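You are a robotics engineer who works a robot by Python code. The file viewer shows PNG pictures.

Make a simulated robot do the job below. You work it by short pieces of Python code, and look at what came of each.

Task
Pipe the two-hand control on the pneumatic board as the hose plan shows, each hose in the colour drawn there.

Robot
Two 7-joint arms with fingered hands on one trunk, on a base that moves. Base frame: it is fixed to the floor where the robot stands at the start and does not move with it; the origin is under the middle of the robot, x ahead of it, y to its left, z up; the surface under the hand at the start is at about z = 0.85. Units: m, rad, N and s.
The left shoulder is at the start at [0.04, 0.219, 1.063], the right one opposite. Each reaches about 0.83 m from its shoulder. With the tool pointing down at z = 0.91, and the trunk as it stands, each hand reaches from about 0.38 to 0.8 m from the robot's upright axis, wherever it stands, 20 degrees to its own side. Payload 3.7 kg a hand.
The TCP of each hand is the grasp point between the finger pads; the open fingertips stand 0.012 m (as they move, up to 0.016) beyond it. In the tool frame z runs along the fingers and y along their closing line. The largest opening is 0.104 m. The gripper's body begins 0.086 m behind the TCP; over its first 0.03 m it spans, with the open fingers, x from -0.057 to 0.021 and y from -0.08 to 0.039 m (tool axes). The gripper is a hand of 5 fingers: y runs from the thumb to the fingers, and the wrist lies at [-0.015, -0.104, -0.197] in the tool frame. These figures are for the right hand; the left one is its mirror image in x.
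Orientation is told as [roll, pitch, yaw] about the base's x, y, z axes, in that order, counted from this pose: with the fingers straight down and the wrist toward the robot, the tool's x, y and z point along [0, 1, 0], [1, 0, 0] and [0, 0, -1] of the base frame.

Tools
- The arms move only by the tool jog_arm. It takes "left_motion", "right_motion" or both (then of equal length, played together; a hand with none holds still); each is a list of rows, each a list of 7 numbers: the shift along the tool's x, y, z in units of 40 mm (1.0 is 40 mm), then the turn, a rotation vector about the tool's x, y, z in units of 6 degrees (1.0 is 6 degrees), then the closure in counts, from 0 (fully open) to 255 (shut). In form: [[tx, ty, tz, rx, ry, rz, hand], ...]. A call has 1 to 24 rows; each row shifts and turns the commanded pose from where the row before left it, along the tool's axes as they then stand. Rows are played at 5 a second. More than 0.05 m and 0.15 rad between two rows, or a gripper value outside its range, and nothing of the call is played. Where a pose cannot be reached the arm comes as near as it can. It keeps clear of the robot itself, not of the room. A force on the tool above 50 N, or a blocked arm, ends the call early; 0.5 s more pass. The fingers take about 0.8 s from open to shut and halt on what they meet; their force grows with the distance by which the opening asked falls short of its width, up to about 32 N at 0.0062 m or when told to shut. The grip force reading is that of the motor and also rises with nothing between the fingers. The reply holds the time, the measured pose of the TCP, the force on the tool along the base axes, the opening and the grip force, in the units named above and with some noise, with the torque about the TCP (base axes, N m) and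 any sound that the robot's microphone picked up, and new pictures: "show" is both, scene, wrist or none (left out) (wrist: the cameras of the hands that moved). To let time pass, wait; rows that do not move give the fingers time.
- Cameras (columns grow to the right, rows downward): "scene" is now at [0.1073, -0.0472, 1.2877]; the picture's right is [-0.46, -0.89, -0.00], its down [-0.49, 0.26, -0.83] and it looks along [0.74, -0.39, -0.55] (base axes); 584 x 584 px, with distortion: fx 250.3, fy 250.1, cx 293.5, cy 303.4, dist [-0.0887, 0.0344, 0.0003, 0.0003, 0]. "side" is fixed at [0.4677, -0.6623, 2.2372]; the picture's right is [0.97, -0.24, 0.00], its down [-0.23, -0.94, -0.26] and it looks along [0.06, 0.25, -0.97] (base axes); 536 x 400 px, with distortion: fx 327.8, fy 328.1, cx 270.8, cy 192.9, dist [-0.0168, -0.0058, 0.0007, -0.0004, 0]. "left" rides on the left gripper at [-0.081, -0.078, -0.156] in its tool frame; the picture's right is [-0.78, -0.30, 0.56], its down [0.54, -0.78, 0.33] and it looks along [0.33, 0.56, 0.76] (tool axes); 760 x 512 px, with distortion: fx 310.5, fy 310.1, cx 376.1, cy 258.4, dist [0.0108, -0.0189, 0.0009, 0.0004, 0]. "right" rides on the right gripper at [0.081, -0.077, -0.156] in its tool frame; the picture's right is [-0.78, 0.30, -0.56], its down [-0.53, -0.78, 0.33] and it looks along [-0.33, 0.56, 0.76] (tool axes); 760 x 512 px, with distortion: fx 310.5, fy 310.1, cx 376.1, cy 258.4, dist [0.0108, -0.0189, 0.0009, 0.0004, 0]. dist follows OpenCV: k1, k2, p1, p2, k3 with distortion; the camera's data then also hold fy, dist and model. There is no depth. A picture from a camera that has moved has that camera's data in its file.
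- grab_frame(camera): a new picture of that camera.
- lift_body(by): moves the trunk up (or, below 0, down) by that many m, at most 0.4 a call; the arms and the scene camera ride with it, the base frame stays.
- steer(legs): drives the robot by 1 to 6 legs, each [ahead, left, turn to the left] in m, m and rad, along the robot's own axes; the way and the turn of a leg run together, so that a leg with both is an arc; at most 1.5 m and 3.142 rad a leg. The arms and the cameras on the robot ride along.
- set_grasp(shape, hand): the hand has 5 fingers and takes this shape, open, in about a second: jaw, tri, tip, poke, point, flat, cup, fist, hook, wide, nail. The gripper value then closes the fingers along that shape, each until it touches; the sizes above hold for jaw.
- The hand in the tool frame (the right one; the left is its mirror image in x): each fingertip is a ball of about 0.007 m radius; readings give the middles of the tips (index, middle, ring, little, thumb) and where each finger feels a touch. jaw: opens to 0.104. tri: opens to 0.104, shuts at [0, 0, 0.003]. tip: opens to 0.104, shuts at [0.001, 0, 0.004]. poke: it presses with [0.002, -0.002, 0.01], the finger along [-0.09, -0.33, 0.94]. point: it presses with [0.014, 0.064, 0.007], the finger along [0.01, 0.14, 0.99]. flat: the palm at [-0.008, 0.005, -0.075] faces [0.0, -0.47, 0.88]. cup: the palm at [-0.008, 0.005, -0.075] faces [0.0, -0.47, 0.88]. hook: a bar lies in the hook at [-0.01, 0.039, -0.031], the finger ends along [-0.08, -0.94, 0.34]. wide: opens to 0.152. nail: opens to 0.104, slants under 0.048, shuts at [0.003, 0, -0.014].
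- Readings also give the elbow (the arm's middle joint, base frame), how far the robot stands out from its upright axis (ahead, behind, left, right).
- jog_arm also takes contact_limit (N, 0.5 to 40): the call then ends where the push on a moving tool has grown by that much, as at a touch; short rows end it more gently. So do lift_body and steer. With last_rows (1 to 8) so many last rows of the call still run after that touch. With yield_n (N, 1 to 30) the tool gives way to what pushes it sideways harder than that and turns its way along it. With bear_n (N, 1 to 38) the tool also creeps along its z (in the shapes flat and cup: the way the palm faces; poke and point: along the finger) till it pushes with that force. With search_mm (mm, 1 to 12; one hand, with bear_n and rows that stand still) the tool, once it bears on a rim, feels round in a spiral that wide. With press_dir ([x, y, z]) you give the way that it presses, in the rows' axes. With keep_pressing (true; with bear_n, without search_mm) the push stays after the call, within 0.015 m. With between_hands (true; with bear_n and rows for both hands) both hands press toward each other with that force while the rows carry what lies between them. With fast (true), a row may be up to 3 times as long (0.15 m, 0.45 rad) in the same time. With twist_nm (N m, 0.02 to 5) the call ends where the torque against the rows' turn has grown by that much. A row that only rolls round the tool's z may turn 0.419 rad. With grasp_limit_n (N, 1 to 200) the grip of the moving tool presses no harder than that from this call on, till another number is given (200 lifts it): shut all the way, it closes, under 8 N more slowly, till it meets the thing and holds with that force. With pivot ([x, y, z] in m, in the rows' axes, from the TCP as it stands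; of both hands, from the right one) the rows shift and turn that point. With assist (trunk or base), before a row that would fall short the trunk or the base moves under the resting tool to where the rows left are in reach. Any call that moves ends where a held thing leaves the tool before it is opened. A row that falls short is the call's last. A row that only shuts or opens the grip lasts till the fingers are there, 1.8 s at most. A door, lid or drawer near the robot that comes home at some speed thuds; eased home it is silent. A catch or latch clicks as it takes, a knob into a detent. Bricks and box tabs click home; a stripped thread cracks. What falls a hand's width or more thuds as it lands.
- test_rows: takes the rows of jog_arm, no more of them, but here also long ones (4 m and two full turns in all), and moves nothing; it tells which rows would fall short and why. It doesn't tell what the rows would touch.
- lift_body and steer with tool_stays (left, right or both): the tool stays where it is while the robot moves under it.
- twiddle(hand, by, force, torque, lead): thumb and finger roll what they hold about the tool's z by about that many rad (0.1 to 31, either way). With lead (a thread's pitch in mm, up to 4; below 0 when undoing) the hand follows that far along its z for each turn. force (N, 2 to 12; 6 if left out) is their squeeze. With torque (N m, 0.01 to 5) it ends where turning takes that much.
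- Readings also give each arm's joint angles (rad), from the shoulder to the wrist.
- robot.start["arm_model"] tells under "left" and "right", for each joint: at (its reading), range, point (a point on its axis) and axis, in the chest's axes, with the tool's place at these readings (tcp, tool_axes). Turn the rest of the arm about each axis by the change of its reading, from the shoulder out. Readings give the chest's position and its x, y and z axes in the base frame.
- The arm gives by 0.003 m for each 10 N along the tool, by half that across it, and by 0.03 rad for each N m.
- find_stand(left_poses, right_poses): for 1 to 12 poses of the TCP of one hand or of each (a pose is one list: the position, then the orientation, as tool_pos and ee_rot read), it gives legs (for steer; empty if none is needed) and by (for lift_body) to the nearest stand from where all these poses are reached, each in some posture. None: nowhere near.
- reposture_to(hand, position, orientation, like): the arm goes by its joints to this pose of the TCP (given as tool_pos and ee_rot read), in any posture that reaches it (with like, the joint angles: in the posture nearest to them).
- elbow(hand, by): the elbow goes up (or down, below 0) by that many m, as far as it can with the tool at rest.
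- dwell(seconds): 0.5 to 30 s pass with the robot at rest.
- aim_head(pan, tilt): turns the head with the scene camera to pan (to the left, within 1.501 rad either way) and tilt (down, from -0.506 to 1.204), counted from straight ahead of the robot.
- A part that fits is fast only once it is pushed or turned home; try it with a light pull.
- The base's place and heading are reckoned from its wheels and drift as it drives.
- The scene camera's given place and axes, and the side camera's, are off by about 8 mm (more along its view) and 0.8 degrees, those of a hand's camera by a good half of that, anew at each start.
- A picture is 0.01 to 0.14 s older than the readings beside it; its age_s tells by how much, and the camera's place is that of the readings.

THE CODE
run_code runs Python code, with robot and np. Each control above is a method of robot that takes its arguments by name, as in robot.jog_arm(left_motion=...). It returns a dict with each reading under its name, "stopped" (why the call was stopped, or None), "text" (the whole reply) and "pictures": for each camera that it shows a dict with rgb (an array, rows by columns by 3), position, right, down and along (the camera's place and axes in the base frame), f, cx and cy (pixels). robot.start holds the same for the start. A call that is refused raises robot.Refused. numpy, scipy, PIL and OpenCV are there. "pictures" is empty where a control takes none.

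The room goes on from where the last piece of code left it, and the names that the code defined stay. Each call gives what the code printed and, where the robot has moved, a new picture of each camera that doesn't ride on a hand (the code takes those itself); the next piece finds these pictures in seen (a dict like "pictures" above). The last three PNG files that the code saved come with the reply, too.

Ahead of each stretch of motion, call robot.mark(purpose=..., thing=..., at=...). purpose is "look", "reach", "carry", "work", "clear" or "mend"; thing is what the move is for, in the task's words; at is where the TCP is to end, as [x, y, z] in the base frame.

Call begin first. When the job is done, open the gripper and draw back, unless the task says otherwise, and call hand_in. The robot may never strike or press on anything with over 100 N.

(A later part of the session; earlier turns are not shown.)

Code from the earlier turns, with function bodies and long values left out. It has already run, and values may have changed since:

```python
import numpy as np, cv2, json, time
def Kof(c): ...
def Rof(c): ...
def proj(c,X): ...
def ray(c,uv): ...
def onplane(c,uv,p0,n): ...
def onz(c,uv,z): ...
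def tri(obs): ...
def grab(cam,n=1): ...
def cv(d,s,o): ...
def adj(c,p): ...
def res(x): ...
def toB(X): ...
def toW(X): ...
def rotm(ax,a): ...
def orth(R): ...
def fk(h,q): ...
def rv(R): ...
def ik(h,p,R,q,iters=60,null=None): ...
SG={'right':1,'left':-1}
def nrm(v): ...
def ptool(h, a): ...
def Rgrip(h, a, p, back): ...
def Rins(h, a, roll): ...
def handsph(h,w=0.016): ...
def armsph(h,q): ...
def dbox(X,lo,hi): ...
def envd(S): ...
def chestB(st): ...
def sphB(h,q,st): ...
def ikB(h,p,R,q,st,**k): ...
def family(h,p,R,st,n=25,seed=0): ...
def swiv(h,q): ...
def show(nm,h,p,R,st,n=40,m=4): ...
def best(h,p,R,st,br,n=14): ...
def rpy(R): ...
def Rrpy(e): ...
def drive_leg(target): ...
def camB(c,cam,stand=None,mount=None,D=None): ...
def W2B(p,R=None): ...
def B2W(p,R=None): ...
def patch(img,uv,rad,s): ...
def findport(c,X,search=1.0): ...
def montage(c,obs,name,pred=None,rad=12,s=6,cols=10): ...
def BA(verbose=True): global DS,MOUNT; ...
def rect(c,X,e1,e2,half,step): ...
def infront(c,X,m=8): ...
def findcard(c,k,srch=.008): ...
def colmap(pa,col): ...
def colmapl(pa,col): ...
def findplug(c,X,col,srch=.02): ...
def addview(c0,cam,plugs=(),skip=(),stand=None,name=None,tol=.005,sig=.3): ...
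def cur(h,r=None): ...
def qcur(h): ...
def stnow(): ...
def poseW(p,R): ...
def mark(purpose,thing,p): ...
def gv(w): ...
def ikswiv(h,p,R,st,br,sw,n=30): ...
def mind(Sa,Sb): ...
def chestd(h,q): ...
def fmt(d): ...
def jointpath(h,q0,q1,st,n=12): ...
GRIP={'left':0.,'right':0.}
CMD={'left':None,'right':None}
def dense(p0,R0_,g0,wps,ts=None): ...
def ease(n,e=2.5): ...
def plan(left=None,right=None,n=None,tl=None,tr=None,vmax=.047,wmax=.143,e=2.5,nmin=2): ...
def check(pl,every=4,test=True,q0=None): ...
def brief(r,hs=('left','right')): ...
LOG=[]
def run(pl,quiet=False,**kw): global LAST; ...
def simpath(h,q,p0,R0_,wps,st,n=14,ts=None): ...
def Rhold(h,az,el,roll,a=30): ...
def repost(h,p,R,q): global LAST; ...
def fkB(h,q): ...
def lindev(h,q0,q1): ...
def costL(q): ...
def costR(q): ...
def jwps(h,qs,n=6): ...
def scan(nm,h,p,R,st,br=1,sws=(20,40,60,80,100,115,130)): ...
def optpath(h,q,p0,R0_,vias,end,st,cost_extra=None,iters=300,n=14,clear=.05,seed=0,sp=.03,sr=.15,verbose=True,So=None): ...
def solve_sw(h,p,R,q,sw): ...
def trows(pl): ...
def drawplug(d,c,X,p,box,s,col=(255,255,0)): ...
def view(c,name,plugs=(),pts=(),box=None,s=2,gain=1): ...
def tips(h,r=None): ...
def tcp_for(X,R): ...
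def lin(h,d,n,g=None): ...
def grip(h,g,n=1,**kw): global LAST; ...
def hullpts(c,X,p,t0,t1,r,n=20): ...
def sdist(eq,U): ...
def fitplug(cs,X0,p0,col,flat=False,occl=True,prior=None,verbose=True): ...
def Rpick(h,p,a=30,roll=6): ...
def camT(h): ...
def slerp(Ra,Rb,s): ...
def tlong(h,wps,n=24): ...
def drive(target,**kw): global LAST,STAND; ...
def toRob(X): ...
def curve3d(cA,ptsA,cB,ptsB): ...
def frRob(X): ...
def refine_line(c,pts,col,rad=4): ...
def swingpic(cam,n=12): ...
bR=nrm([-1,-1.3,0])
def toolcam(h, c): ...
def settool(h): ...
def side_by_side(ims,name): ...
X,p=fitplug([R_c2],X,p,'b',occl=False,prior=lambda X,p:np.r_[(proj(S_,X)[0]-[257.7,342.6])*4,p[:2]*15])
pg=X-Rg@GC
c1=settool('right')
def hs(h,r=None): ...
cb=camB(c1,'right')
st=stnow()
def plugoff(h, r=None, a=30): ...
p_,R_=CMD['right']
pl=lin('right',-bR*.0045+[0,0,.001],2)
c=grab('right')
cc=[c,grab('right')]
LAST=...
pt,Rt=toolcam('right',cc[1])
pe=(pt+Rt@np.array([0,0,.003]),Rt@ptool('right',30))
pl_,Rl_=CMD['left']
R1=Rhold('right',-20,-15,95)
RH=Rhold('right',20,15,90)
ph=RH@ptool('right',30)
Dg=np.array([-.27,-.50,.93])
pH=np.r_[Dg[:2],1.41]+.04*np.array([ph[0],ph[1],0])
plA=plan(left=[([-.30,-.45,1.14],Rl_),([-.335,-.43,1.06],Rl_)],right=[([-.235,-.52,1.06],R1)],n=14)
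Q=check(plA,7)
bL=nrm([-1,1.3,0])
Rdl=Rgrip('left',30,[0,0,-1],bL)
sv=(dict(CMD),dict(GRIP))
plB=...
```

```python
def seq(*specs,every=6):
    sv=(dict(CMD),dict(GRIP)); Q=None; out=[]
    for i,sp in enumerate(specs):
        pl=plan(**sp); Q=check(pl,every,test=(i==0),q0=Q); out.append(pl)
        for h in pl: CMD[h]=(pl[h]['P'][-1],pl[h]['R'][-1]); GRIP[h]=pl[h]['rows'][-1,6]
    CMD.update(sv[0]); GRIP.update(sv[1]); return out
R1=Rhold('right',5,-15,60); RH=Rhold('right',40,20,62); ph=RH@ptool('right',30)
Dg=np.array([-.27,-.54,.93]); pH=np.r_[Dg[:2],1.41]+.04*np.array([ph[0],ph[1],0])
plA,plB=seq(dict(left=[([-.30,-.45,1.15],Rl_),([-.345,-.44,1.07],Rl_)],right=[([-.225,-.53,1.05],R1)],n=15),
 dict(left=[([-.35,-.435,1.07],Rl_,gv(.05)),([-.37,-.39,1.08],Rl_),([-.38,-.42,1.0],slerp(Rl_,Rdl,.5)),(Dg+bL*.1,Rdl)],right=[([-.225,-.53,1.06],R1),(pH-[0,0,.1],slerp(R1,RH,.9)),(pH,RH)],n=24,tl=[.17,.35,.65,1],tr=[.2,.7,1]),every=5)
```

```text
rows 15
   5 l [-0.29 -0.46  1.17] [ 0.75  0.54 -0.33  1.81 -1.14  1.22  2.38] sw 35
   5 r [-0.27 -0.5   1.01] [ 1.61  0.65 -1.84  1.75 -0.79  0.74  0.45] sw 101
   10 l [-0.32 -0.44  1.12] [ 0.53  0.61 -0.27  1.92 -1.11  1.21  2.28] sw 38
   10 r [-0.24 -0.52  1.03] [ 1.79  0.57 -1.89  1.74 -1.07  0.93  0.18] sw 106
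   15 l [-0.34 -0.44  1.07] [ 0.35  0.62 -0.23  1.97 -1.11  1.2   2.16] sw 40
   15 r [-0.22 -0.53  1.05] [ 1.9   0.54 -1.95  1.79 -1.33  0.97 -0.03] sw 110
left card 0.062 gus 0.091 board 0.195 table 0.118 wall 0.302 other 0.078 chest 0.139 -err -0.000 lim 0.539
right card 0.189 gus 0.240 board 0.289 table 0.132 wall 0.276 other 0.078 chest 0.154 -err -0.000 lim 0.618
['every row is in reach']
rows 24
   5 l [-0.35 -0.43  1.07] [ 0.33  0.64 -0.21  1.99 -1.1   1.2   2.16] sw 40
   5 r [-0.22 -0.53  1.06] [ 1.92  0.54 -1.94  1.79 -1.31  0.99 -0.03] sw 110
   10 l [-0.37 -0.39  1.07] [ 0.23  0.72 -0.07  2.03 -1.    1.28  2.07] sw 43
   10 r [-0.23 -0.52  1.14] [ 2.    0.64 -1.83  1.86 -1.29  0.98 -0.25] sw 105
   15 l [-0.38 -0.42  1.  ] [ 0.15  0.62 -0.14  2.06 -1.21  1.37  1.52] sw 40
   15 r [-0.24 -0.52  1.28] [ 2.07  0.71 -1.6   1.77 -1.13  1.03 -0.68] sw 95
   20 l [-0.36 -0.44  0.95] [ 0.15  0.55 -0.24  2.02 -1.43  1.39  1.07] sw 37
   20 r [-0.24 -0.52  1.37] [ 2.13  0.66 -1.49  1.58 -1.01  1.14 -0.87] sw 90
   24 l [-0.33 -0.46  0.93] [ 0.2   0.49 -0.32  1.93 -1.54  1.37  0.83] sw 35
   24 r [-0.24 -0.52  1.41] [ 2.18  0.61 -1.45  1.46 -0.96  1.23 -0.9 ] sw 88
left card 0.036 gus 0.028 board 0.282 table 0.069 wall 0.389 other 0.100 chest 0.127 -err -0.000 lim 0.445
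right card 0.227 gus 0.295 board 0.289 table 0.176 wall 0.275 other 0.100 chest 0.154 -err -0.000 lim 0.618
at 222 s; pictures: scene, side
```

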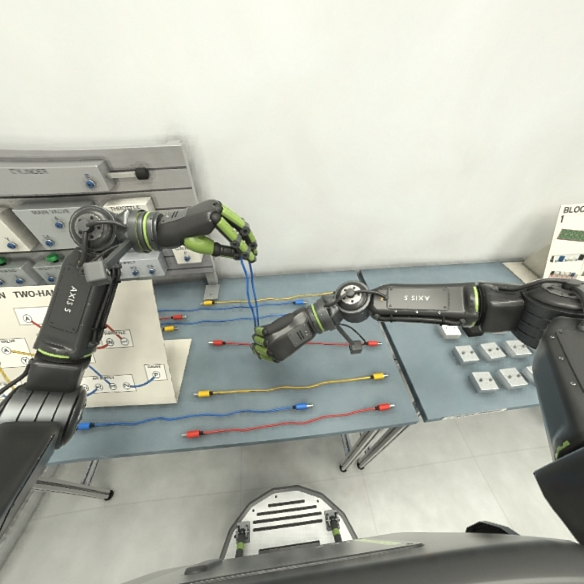

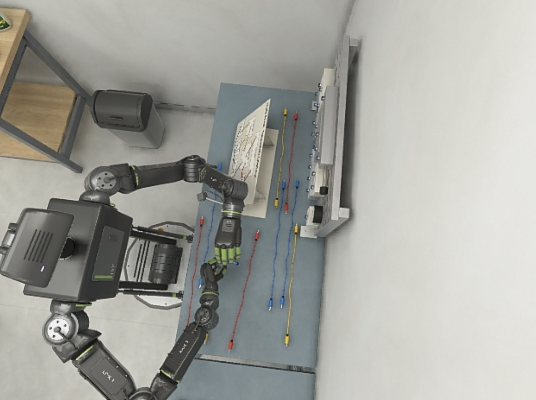

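```python
mark('mend','fallen blue hose',[-.225,-.53,1.05])
run(plA); print(hs('right'))
c=grab('right'); pt,Rt=toolcam('right',c); pe=(pt+Rt@np.array([0,0,.003]),Rt@ptool('right',30))
view(camB(c,'right'),'a.png',[pe],box=(310,250,450,370),s=5,gain=1.4)
view(camB(grab('scene'),'scene'),'b.png',[pe],box=(130,230,400,450),s=4)
```

```text
! left joints allow a turn about the tool's z of: [5.236, -0.698]
  ! right joints allow a turn about the tool's z of: [5.585, -1.396]
l p [-345.2 -440.3 1069.6] F [0.3 0.  0.4] T [ 0.01 -0.02  0.  ] w 0.0000 gf 20 q [ 0.36  0.63 -0.24  1.97 -1.1   1.19  2.15] sw 40 dev [-0.2 -0.3 -0.4] 0.1deg
r p [-222.8 -529.3 1050.2] F [ 0.2  0.2 -0.2] T [0.01 0.   0.  ] w 0.0101 gf 11 q [ 1.91  0.52 -1.95  1.78 -1.34  0.97 -0.02] sw 110 dev [2.2 0.7 0.2] 0.6deg
w 10.1 gf 11.2 idx [ 1.  10.6  3.8] th [ -0.7 -11.6   1.8] touch [[1.0, 7.3, 2.1], None, None, None, [1.5, -6.4, 1.9]]
at 227 s; pictures: scene, side, a.png, b.png
```

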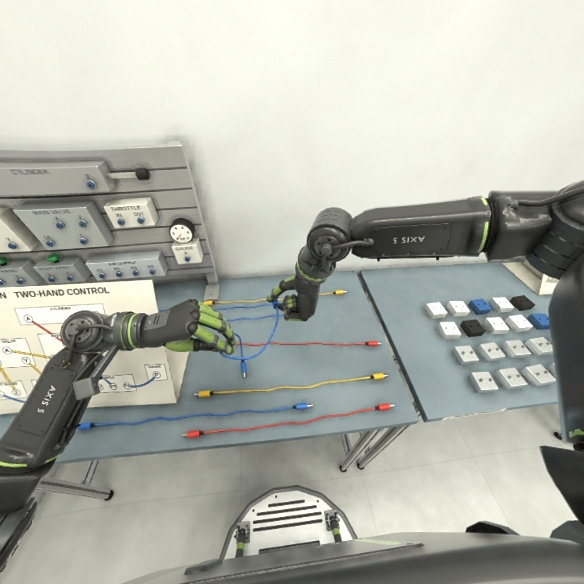

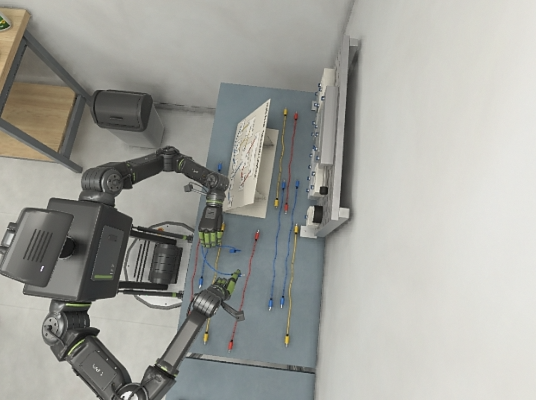

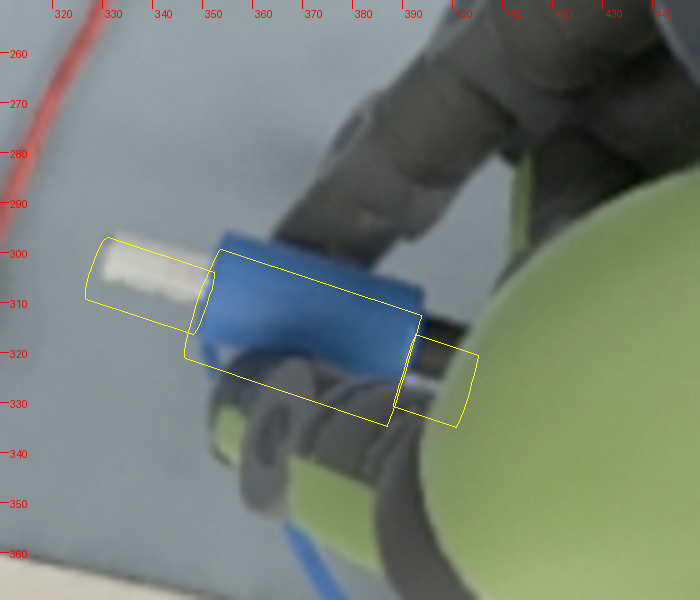

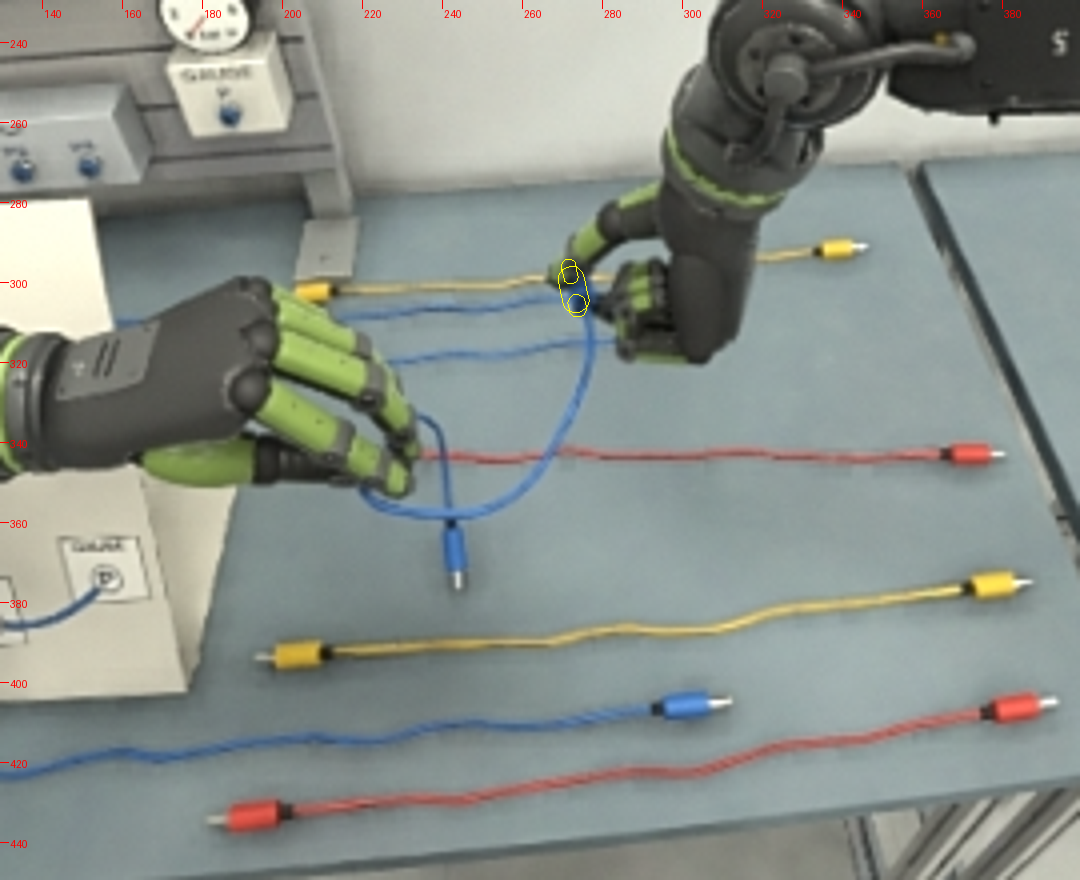

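```python
import glob
cs=camB(grab('scene',3),'scene'); cl=camB(grab('left',2),'left'); cr=camB(grab('right',2),'right'); csd=camB(grab('side',2),'side')
side_by_side([view(cs,None,s=1.5),view(csd,None,box=(100,0,500,400),s=2.19)],'a.png')
view(cl,'b.png',s=1.5); view(cr,'c.png',s=1.5)
brief(LAST); print(hs('right')); print(hs('left'))
```

```text
! left joints allow a turn about the tool's z of: [5.236, -0.698]
  ! right joints allow a turn about the tool's z of: [5.585, -1.396]
l p [-345.2 -440.3 1069.6] F [0.3 0.  0.4] T [ 0.01 -0.02  0.  ] w 0.0000 gf 20 q [ 0.36  0.63 -0.24  1.97 -1.1   1.19  2.15] sw 40 dev [-0.2 -0.3 -0.4] 0.1deg
r p [-222.8 -529.3 1050.2] F [ 0.2  0.2 -0.2] T [0.01 0.   0.  ] w 0.0101 gf 11 q [ 1.91  0.52 -1.95  1.78 -1.34  0.97 -0.02] sw 110 dev [2.2 0.7 0.2] 0.6deg
w 10.1 gf 11.2 idx [ 1.  10.6  3.8] th [ -0.7 -11.6   1.8] touch [[1.0, 7.3, 2.1], None, None, None, [1.5, -6.4, 1.9]]
w 0.0 gf 20.3 idx [-7.3  0.3  3. ] th [ 2.1 -2.   3.2] touch None
at 234 s; pictures: a.png, b.png, c.png
```

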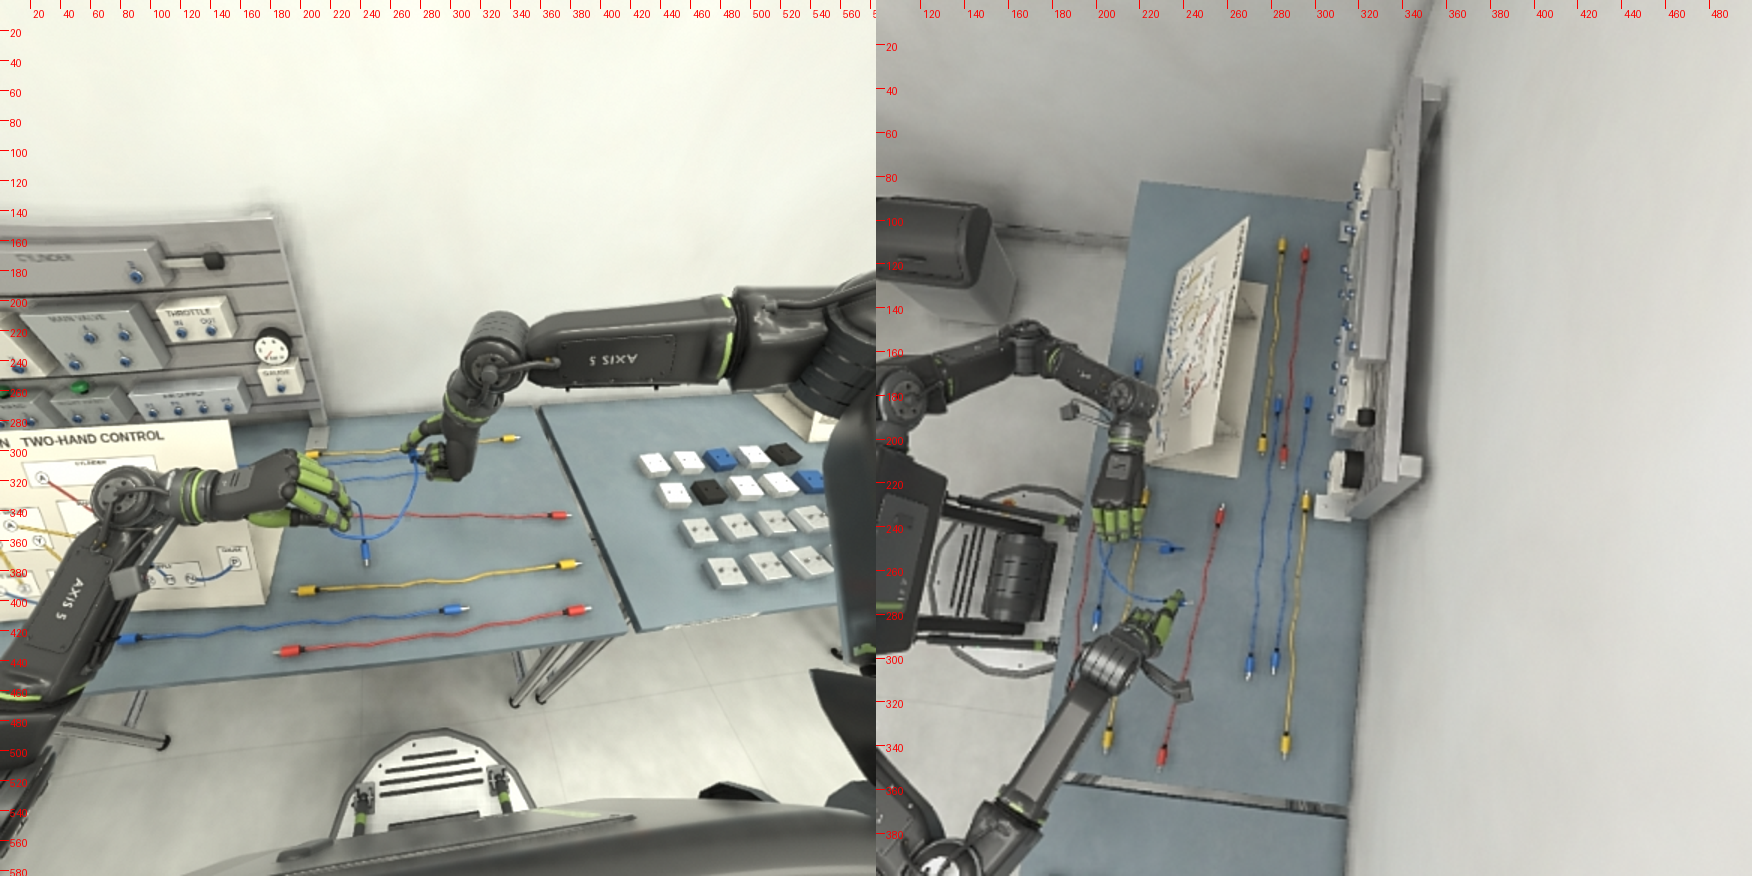

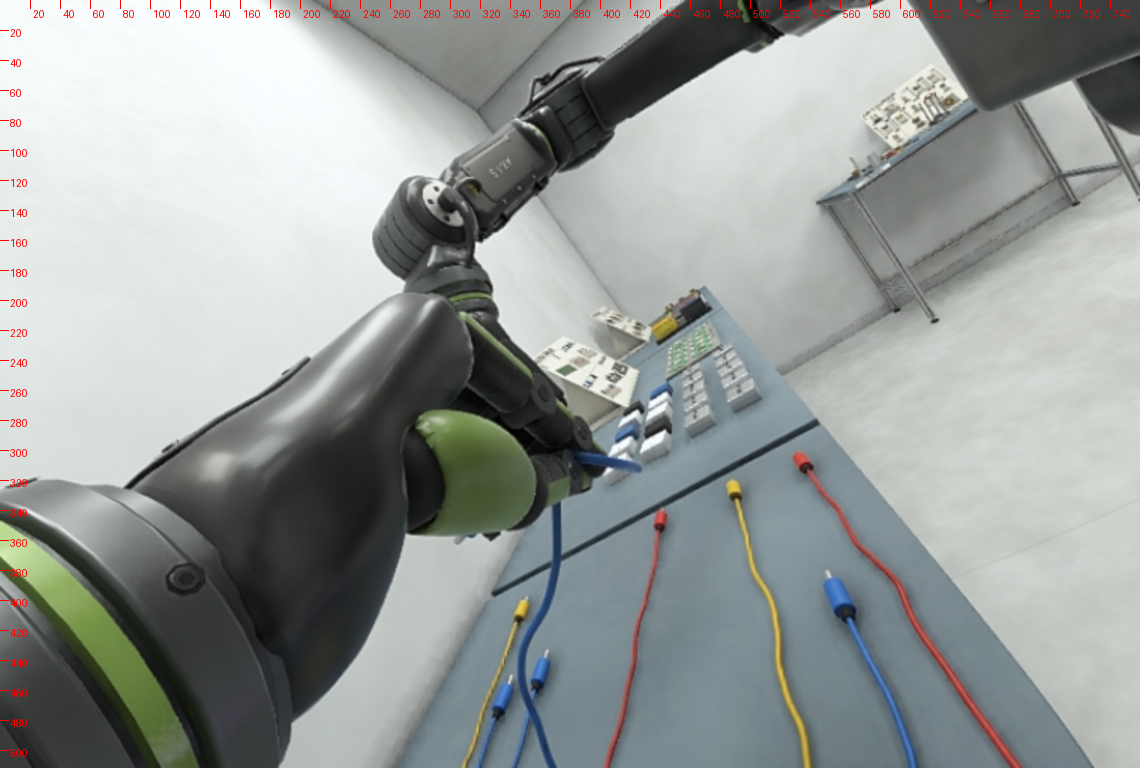

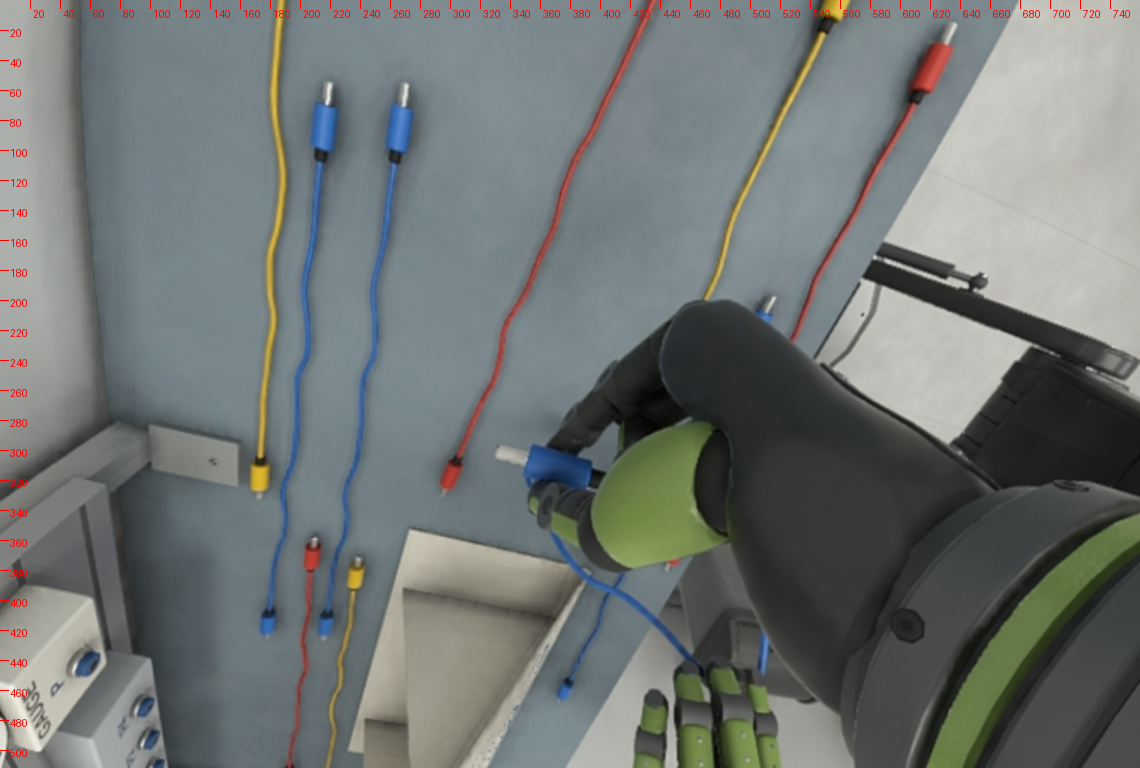

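```python
st=stnow(); t_,Rc=chestB(st); print(np.round(st,3))
pL,RL=cur('left'); print(RL.round(2))
bL=nrm([-1,1.3,0]); Rdl=Rgrip('left',30,[0,0,-1],bL); Dg=np.array([-.27,-.54,.93]); print(Rdl.round(2))
print('angle',np.degrees(np.linalg.norm(rv(Rdl@RL.T))))
for pl in plB:
    for h in pl: print(h,len(pl[h]['rows']),pl[h]['P'][[0,-1]].round(3).tolist(),pl[h]['rows'][:,6].round(0))
```

```text
[-0.718 -0.516  0.003  1.229]
[[ 1.    0.    0.01]
 [ 0.01 -0.66 -0.75]
 [ 0.    0.75 -0.66]]
[[ 0.3  -0.79  0.53]
 [-0.4  -0.61 -0.69]
 [ 0.87  0.   -0.5 ]]
angle 73.84034906593588
Traceback (most recent call last):
  File "code81", line 7, in <module>
    for h in pl: print(h,len(pl[h]['rows']),pl[h]['P'][[0,-1]].round(3).tolist(),pl[h]['rows'][:,6].round(0))
                             ~~^^^
TypeError: string indices must be integers, not 'str'
at 234 s; pictures: none, as the robot has not moved
```

```python
CMD['left']=cur('left')
p1=pL-RL[:,2]*.07+np.array([-.01,0,-.01])
pl=plan(left=[(pL-RL[:,2]*.003,RL,gv(.05)),(p1,slerp(RL,Rdl,.15),gv(.05))],tl=[.3,1],n=7)
Q=check(pl,0)
mark('clear','blue hose',p1)
run(pl,contact_limit=None) if False else run(pl)
print(hs('right'))
cs=camB(grab('scene',2),'scene'); cl=camB(grab('left',1),'left')
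side_by_side([view(cs,None,box=(100,200,400,460),s=3),view(cl,None,box=(200,122,700,512),s=2)],'a.png')
```

```text
rows 7
left card 0.062 gus 0.091 board 0.283 table 0.127 wall 0.390 other 0.098 chest 0.152 -err -0.000 lim 0.515
['every row is in reach']
  ! left joints allow a turn about the tool's z of: [3.665, -0.873]
l p [-354.1 -386.6 1107.3] F [0.6 0.3 0. ] T [0.02 0.02 0.  ] w 0.0486 gf 0 q [ 0.38  0.73 -0.09  1.99 -0.99  1.34  2.05] sw 41 dev [1.6 1.2 1.4] 0.2deg
w 10.5 gf 11.3 idx [ 1.3 10.9  2.6] th [ -0.7 -11.6   1.8] touch [[1.0, 6.5, 2.1], None, None, None, [0.8, -6.9, 2.5]]
at 242 s; pictures: scene, side, a.png
```

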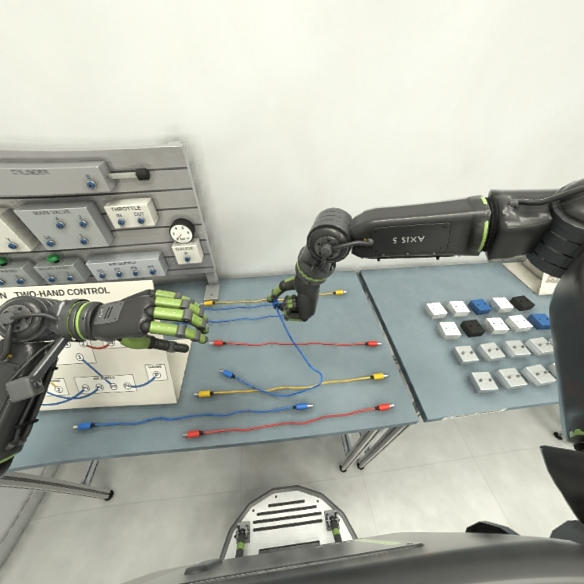

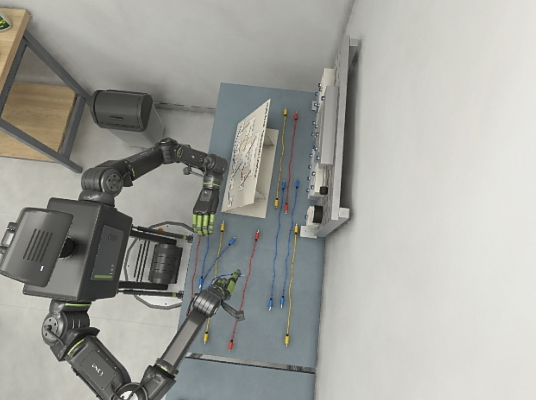

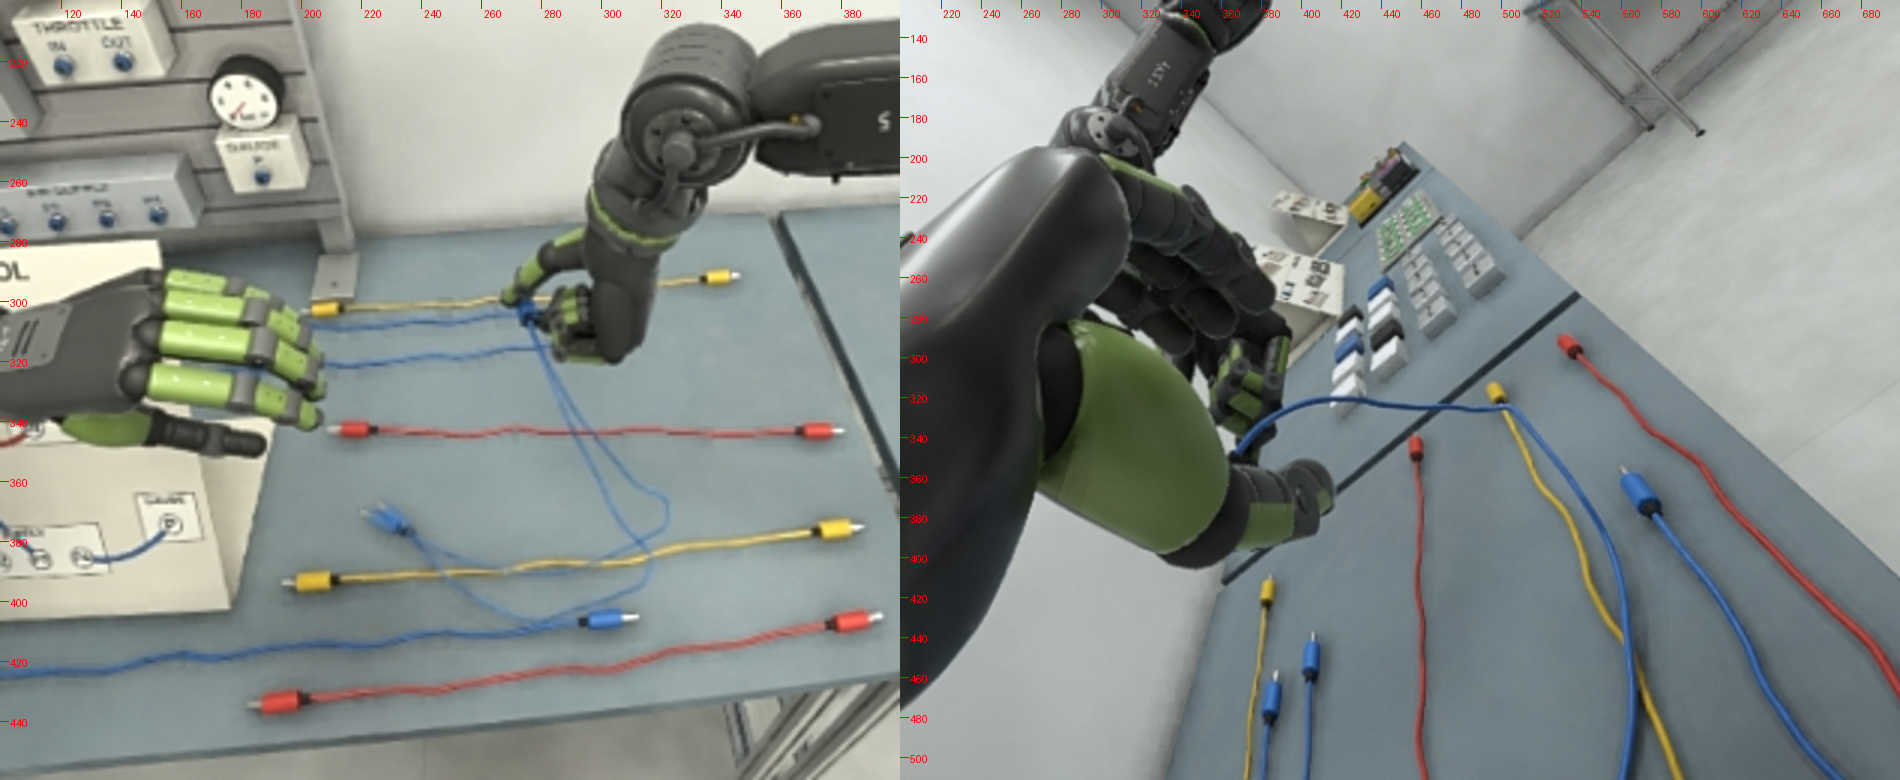

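```python
pH=np.array([-.24,-.52,1.41]); RH=Rhold('right',40,20,62)
pL,RL=CMD['left']
GRIP['left']=0
pre=Dg+bL*.1
pl=plan(left=[(np.array([-.365,-.41,1.03]),slerp(RL,Rdl,.5),gv(.04)),(pre,Rdl,gv(.04))],right=[(np.array([-.235,-.52,1.2]),slerp(CMD['right'][1],RH,.45)),(pH,RH)],n=20)
Q=check(pl,5)
cs=camB(grab('scene',2),'scene'); csd=camB(grab('side',2),'side')
X,p=fitplug([cs,csd],onz(cs,[227,373],.857),[.6,.8,0],'b',flat=True,occl=False)
view(cs,'a.png',plugs=[(X,p)],box=(180,280,400,440),s=4)
```

```text
rows 20
   5 l [-0.36 -0.39  1.08] [ 0.31  0.69 -0.09  2.03 -1.07  1.38  1.81] sw 40
   5 r [-0.23 -0.52  1.13] [ 2.    0.61 -1.86  1.85 -1.28  0.98 -0.19] sw 107
   10 l [-0.36 -0.41  1.03] [ 0.24  0.64 -0.13  2.06 -1.2   1.41  1.48] sw 39
   10 r [-0.24 -0.52  1.23] [ 2.08  0.68 -1.71  1.81 -1.17  1.04 -0.44] sw 101
   15 l [-0.35 -0.43  0.98] [ 0.2   0.57 -0.22  2.02 -1.38  1.41  1.13] sw 38
   15 r [-0.24 -0.52  1.33] [ 2.14  0.68 -1.57  1.66 -1.05  1.14 -0.71] sw 94
   20 l [-0.33 -0.46  0.93] [ 0.2   0.49 -0.32  1.92 -1.54  1.37  0.82] sw 35
   20 r [-0.24 -0.52  1.41] [ 2.17  0.62 -1.46  1.46 -0.96  1.23 -0.92] sw 88
left card 0.036 gus 0.028 board 0.291 table 0.069 wall 0.398 other 0.144 chest 0.127 -err -0.000 lim 0.455
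right card 0.225 gus 0.296 board 0.289 table 0.181 wall 0.277 other 0.144 chest 0.155 -err -0.000 lim 0.609
['every row is in reach']
plug [-277.9 -396.2  857. ] [ 0.517  0.856 -0.   ] rms 0.12
at 243 s; pictures: scene, side, a.png
```

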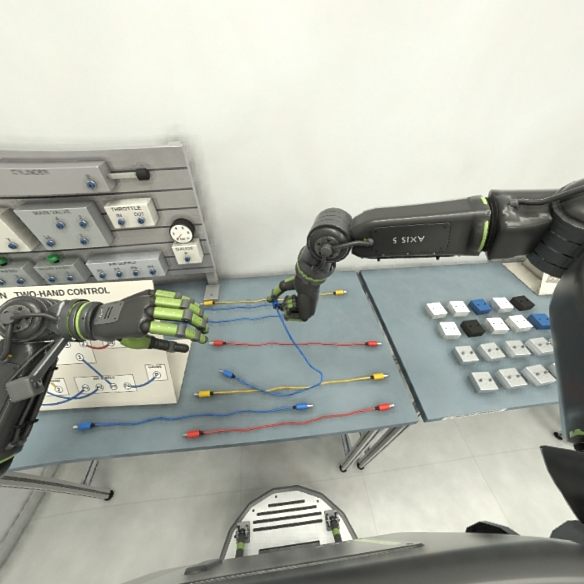

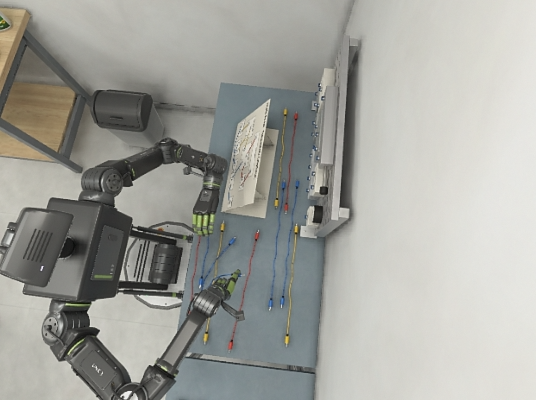

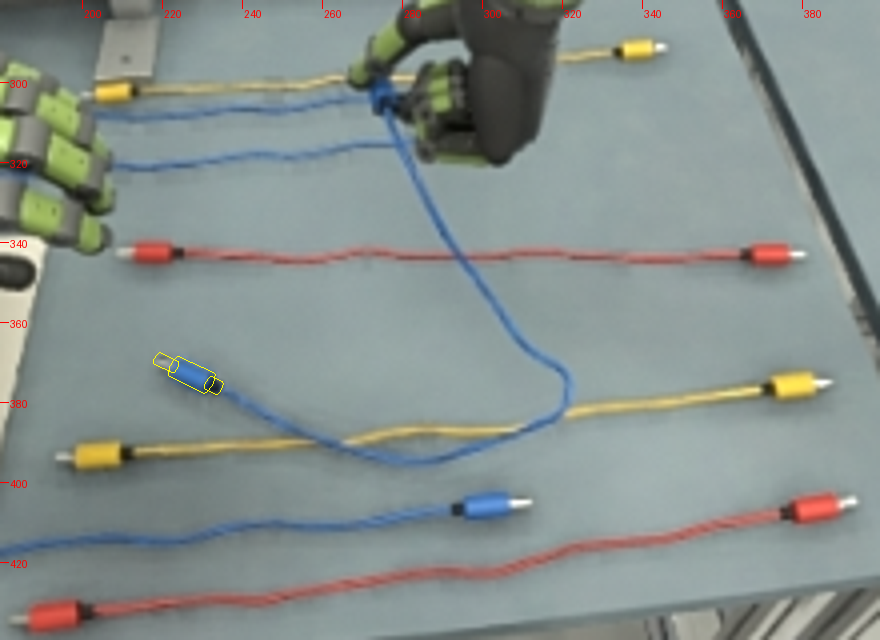

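```python
mark('reach','blue hose, second plug',pre)
LAST=robot.set_grasp(shape='tip',hand='left'); GRIP['left']=0
pl=plan(left=[(np.array([-.375,-.41,1.04]),slerp(RL,Rdl,.5),gv(.04)),(pre+[-.005,-.005,0],Rdl,gv(.04))],tl=[.6,1],right=[(np.array([-.235,-.52,1.25]),slerp(CMD['right'][1],RH,.5)),(pH,RH)],n=22)
run(pl)
print(hs('right'))
LAST=robot.dwell(seconds=4)
cs=camB(swingpic('scene',8),'scene'); cl=camB(swingpic('left',8),'left')
side_by_side([view(cs,None,box=(150,60,400,460),s=2),view(cl,None,box=(200,112,700,512),s=2)],'a.png')
```

```text
STOPPED stopped in row 18 (right hand): the held thing left the tool; the commanded pose is now the measured one
  ! left joints allow a turn about the tool's z of: [2.269, -1.92]
  ! right joints allow a turn about the tool's z of: [6.283, -4.363]
  ! heard: thud
  ! stopped in row 18 (right hand): the held thing left the tool; the commanded pose is now the measured one
l p [-368.1 -422.2 1008.6] F [ 0.4 -0.4  0. ] T [-0.01  0.01  0.01] w 0.0391 gf 0 q [ 0.21  0.61 -0.15  2.09 -1.3   1.42  1.32] sw 39 dev [-32.2  43.5  78.6] 21.1deg
r p [-237.3 -516.7 1316.8] F [-0.7  0.5  0.3] T [ 0.02  0.02 -0.02] w 0.0000 gf 5 q [ 2.14  0.65 -1.58  1.66 -1.08  1.16 -0.61] sw 96 dev [  2.7   3.3 -93.2] 14.6deg
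w 0.0 gf 5.2 idx [1.1 6.9 5.8] th [-0.5 -6.7  2.4] touch None
at 252 s; pictures: scene, side, a.png
```

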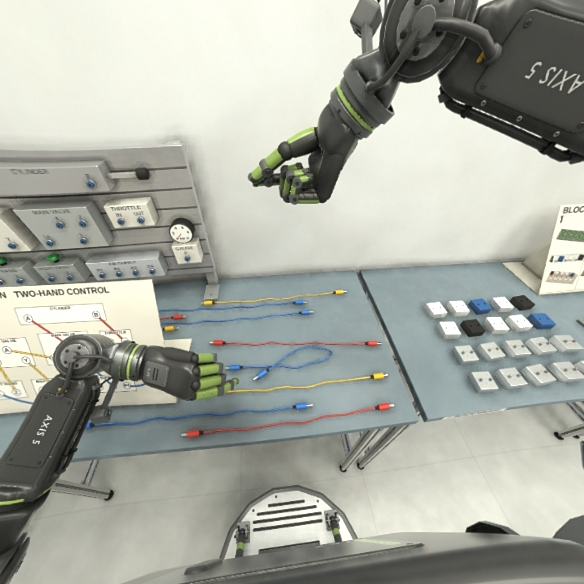

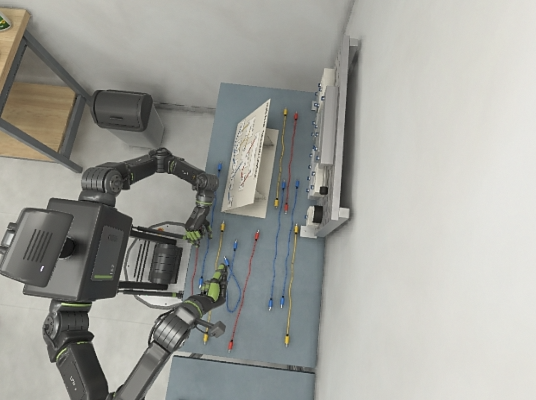

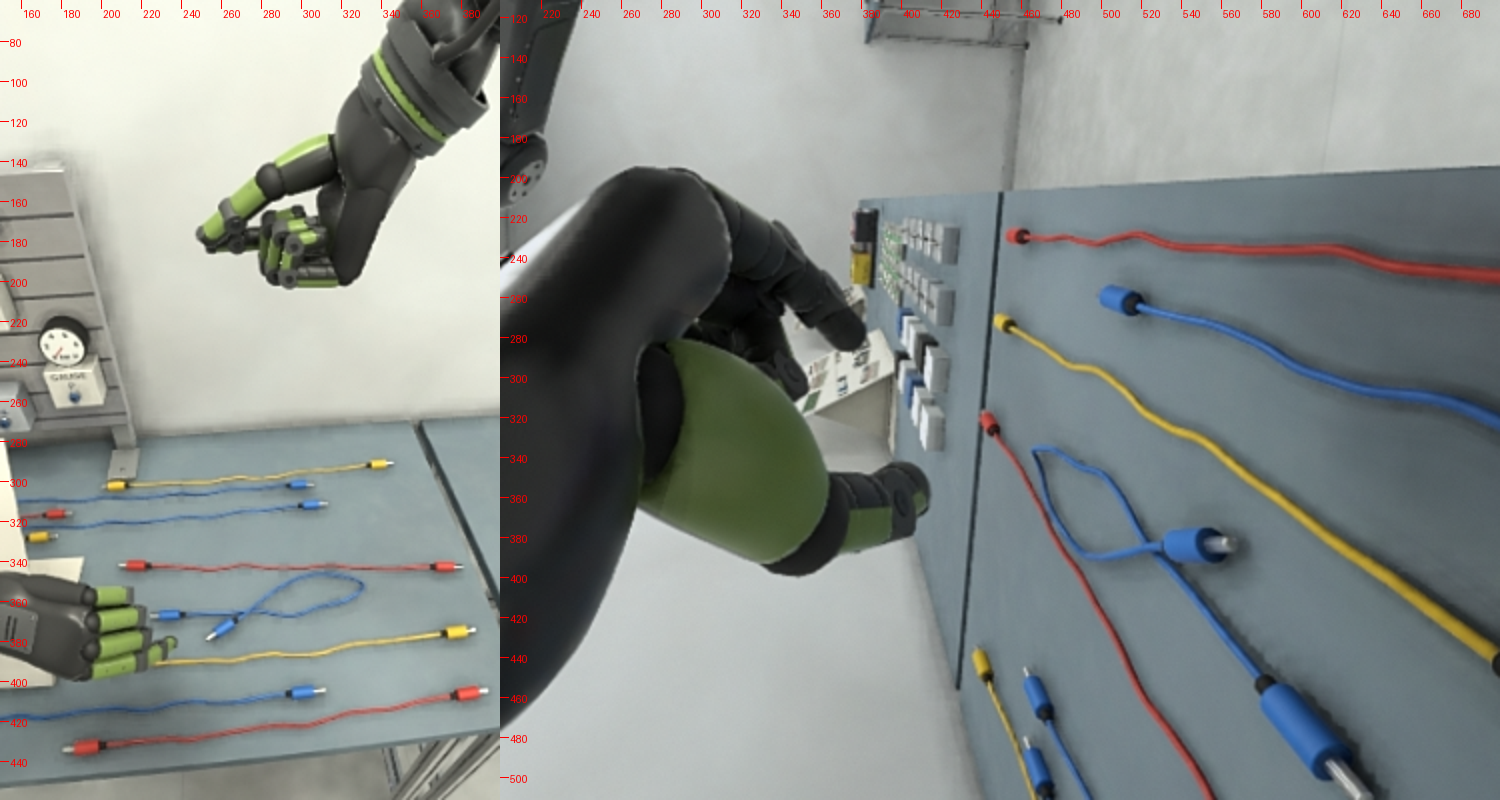

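```python
CMD['left']=CMD['right']=None
for i,r in enumerate(LOG):
    try:
        if r['right_grip_width']<.03: print(i,'t%.1f'%r['t'],'z%.3f'%r['right_tool_pos'][2],hs('right',r),np.round(r['right_contact_force'],1), (r['stopped'] or '')[:40])
    except Exception as e: print(i,e)
print(LOG[-1]['text'])
```

```text
3 t26.8 z0.866 w 27.5 gf 0.1 idx [-0.2 21.3  3.7] th [  0.  -22.5   3.2] touch None [ 1.2 -0.1 -0.3] 
4 t28.6 z0.863 w 27.9 gf 0.1 idx [-0.2 21.3  3.7] th [  0.  -22.5   3.2] touch [None, None, None, None, [-5.4, -23.6, 11.9]] [-0.1  0.1  0.8] stopped in row 6 (right hand): the force
5 t30.5 z0.868 w 8.3 gf 32.2 idx [1.4 9.7 2.9] th [-3.1 -3.1  0. ] touch [[-2.3, 8.4, 6.9], None, None, None, [-3.7, -1.4, 4.4]] [ 1.7 -0.1  9.6] 
7 t32.8 z0.863 w 26.8 gf 0.0 idx [ 0.  19.3  4.5] th [ -1.2 -21.3   3.1] touch [[-5.4, 20.7, 10.4], None, None, None, None] [ 0.2 -0.2  1.6] 
8 t35.7 z0.863 w 9.4 gf 6.3 idx [0.4 9.8 4. ] th [  0.2 -13.8   2.9] touch [[-0.7, 7.8, 6.8], None, None, None, [-0.4, -6.9, 3.8]] [ 0.2 -1.1  5.6] 
9 t36.9 z0.891 w 10.0 gf 3.0 idx [ 0.4 11.5  4.4] th [  0.2 -13.8   2.9] touch [[0.3, 6.8, 4.9], None, None, None, [-1.1, -7.2, 4.6]] [-0.3  0.6  0.2] 
10 t37.7 z0.891 w 9.7 gf 5.0 idx [ 1.  10.4  3.9] th [  0.2 -13.8   2.9] touch [[-0.1, 5.3, 5.1], None, None, None, [-1.2, -6.2, 4.4]] [-0.3  0.6 -0.5] 
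11 t42.6 z1.263 w 0.0 gf 5.3 idx [1.2 5.8 3.8] th [-0.3 -7.6  2.7] touch None [ 0.3  0.3 -0.1] stopped in row 17 (right hand): the held
12 t83.0 z1.262 w 0.0 gf 20.4 idx [2.2 3.4 4.3] th [-0.1 -4.   0.9] touch None [ 0.2 -0.3 -0.8] 
13 t92.2 z0.795 w 0.0 gf 20.2 idx [2.2 3.4 4.3] th [-0.1 -4.   0.9] touch None [-0.2  0.1  0.4] 
14 t93.7 z0.795 w 0.0 gf 20.0 idx [2.2 3.4 4.3] th [-0.1 -4.   0.9] touch None [-0.3 -0.4  0. ] 
15 t96.3 z0.795 w 0.0 gf 20.1 idx [2.2 3.4 4.3] th [-0.1 -4.   0.9] touch None [-0.1 -0.3 -0.1] 
16 t99.4 z0.795 w 0.0 gf 20.1 idx [2.2 3.4 4.3] th [-0.1 -4.   0.9] touch None [-0.3  0.3  0.1] 
20 t175.6 z0.989 w 7.6 gf 5.0 idx [9.3 7.4 4.3] th [ -0.2 -14.1   1.6] touch [[9.1, 1.8, 3.3], [-5.8, 2.0, -2.9], None, None, [1.6, -8.9, 2.0]] [0.5 0.4 1.1] 
21 t176.5 z0.989 w 0.3 gf 2.9 idx [7.9 2.9 3.9] th [ 0.1 -9.1  3.8] touch [[9.4, 2.8, -16.6], None, None, None, [1.6, -9.9, -17.5]] [-0.3 -0.2 -0.5] 
23 t200.6 z0.991 w 27.2 gf 0.1 idx [ 0.7 15.8  3.3] th [  0.7 -16.6   2.4] touch None [-0.4  0.8  0.3] 
24 t202.5 z0.991 w 11.9 gf 6.1 idx [ 1.7 11.   3.3] th [ -0.1 -12.9   2.3] touch [[0.6, 6.4, 3.9], None, None, None, [-1.1, -7.1, 4.2]] [ 0.2  0.  -0.5] 
25 t210.0 z0.991 w 25.1 gf 0.0 idx [ 0.1 19.3  4.4] th [  0.3 -19.9   2.9] touch None [0.6 0.6 0.4] 
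26 t213.0 z0.992 w 25.1 gf 0.1 idx [ 0.1 19.3  4.4] th [  0.3 -19.9   2.9] touch None [-1.4  0.3 -0.1] 
27 t214.9 z0.992 w 10.3 gf 5.9 idx [ 1.  10.6  3.8] th [  0.  -11.6   3.3] touch [[2.1, 5.4, 1.7], None, None, None, [1.2, -5.7, 1.6]] [-0.4  0.1  0.6] 
28 t215.5 z0.992 w 10.4 gf 10.6 idx [ 1.  10.6  3.8] th [ -0.7 -11.    3. ] touch [[0.6, 6.2, 1.9], None, None, None, [0.7, -5.4, 2.1]] [-0.1 -0.3 -0.1] 
29 t225.7 z1.050 w 10.1 gf 11.2 idx [ 1.  10.6  3.8] th [ -0.7 -11.6   1.8] touch [[1.0, 7.3, 2.1], None, None, None, [1.5, -6.4, 1.9]] [ 0.3  0.1 -0.2] 
30 t240.1 z1.050 w 10.5 gf 11.3 idx [ 1.3 10.9  2.6] th [ -0.7 -11.6   1.8] touch [[1.0, 6.5, 2.1], None, None, None, [0.8, -6.9, 2.5]] [-0.7 -0.2 -1.4] 
31 t247.6 z1.317 w 0.0 gf 5.2 idx [1.1 6.9 5.8] th [-0.5 -6.7  2.4] touch None [-0.5  0.7  0.3] stopped in row 18 (right hand): the held
t: 247.6
left_tool_pos: [0.272, -0.4653, 1.0086]
left_ee_rot: [0.871, -0.308, -2.722]
left_contact_force: [0.2, -0.5, 0.0]
left_torque: [-0.01, 0.01, 0.01]
left_grip_width: 0.0391
left_gripper_force: 0.1
left_shape: tip
left_fingertips: [[-0.0004, 0.0275, 0.0036], [0.0088, -0.0038, -0.0469], [0.0255, -0.0073, -0.0538], [0.0357, -0.0076, -0.0612], [-0.0004, -0.0276, 0.003]]
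left_joint angles: [0.208, 0.611, -0.152, 2.091, -1.295, 1.419, 1.319]
left_elbow: [0.1554, -0.095, 0.9784]
right_tool_pos: [0.3602, -0.6005, 1.3168]
right_ee_rot: [0.888, 1.078, -1.102]
right_contact_force: [-0.5, 0.7, 0.3]
right_torque: [0.02, 0.01, -0.02]
right_grip_width: 0.0
right_gripper_force: 5.2
right_shape: tip
right_fingertips: [[0.0011, 0.0069, 0.0058], [-0.0095, -0.0044, -0.0465], [-0.0254, -0.0077, -0.0544], [-0.0363, -0.0091, -0.0621], [-0.0005, -0.0067, 0.0024]]
right_joint angles: [2.142, 0.648, -1.578, 1.662, -1.075, 1.159, -0.611]
right_elbow: [0.0113, -0.8903, 1.3717]
left joints allow a turn about the tool's z of: [2.269, -1.92]
right joints allow a turn about the tool's z of: [6.283, -4.363]
trunk travel left (down, up): [-0.466, 0.005]
robot x, y, heading: [-0.0902, -0.4321, -0.36]
stands out: [0.51, 0.292, 0.474, 0.459]
chest position: [-0.0891, -0.4276, 1.2283]
chest axes: [[0.9345, -0.3558, -0.0021], [0.3558, 0.9345, -0.0005], [0.0021, -0.0002, 1.0]]
head pan, tilt: [-0.12, 0.799]
heard: thud
stopped in row 18 (right hand): the held thing left the tool; the commanded pose is now the measured one
at 252 s; pictures: none, as the robot has not moved
```

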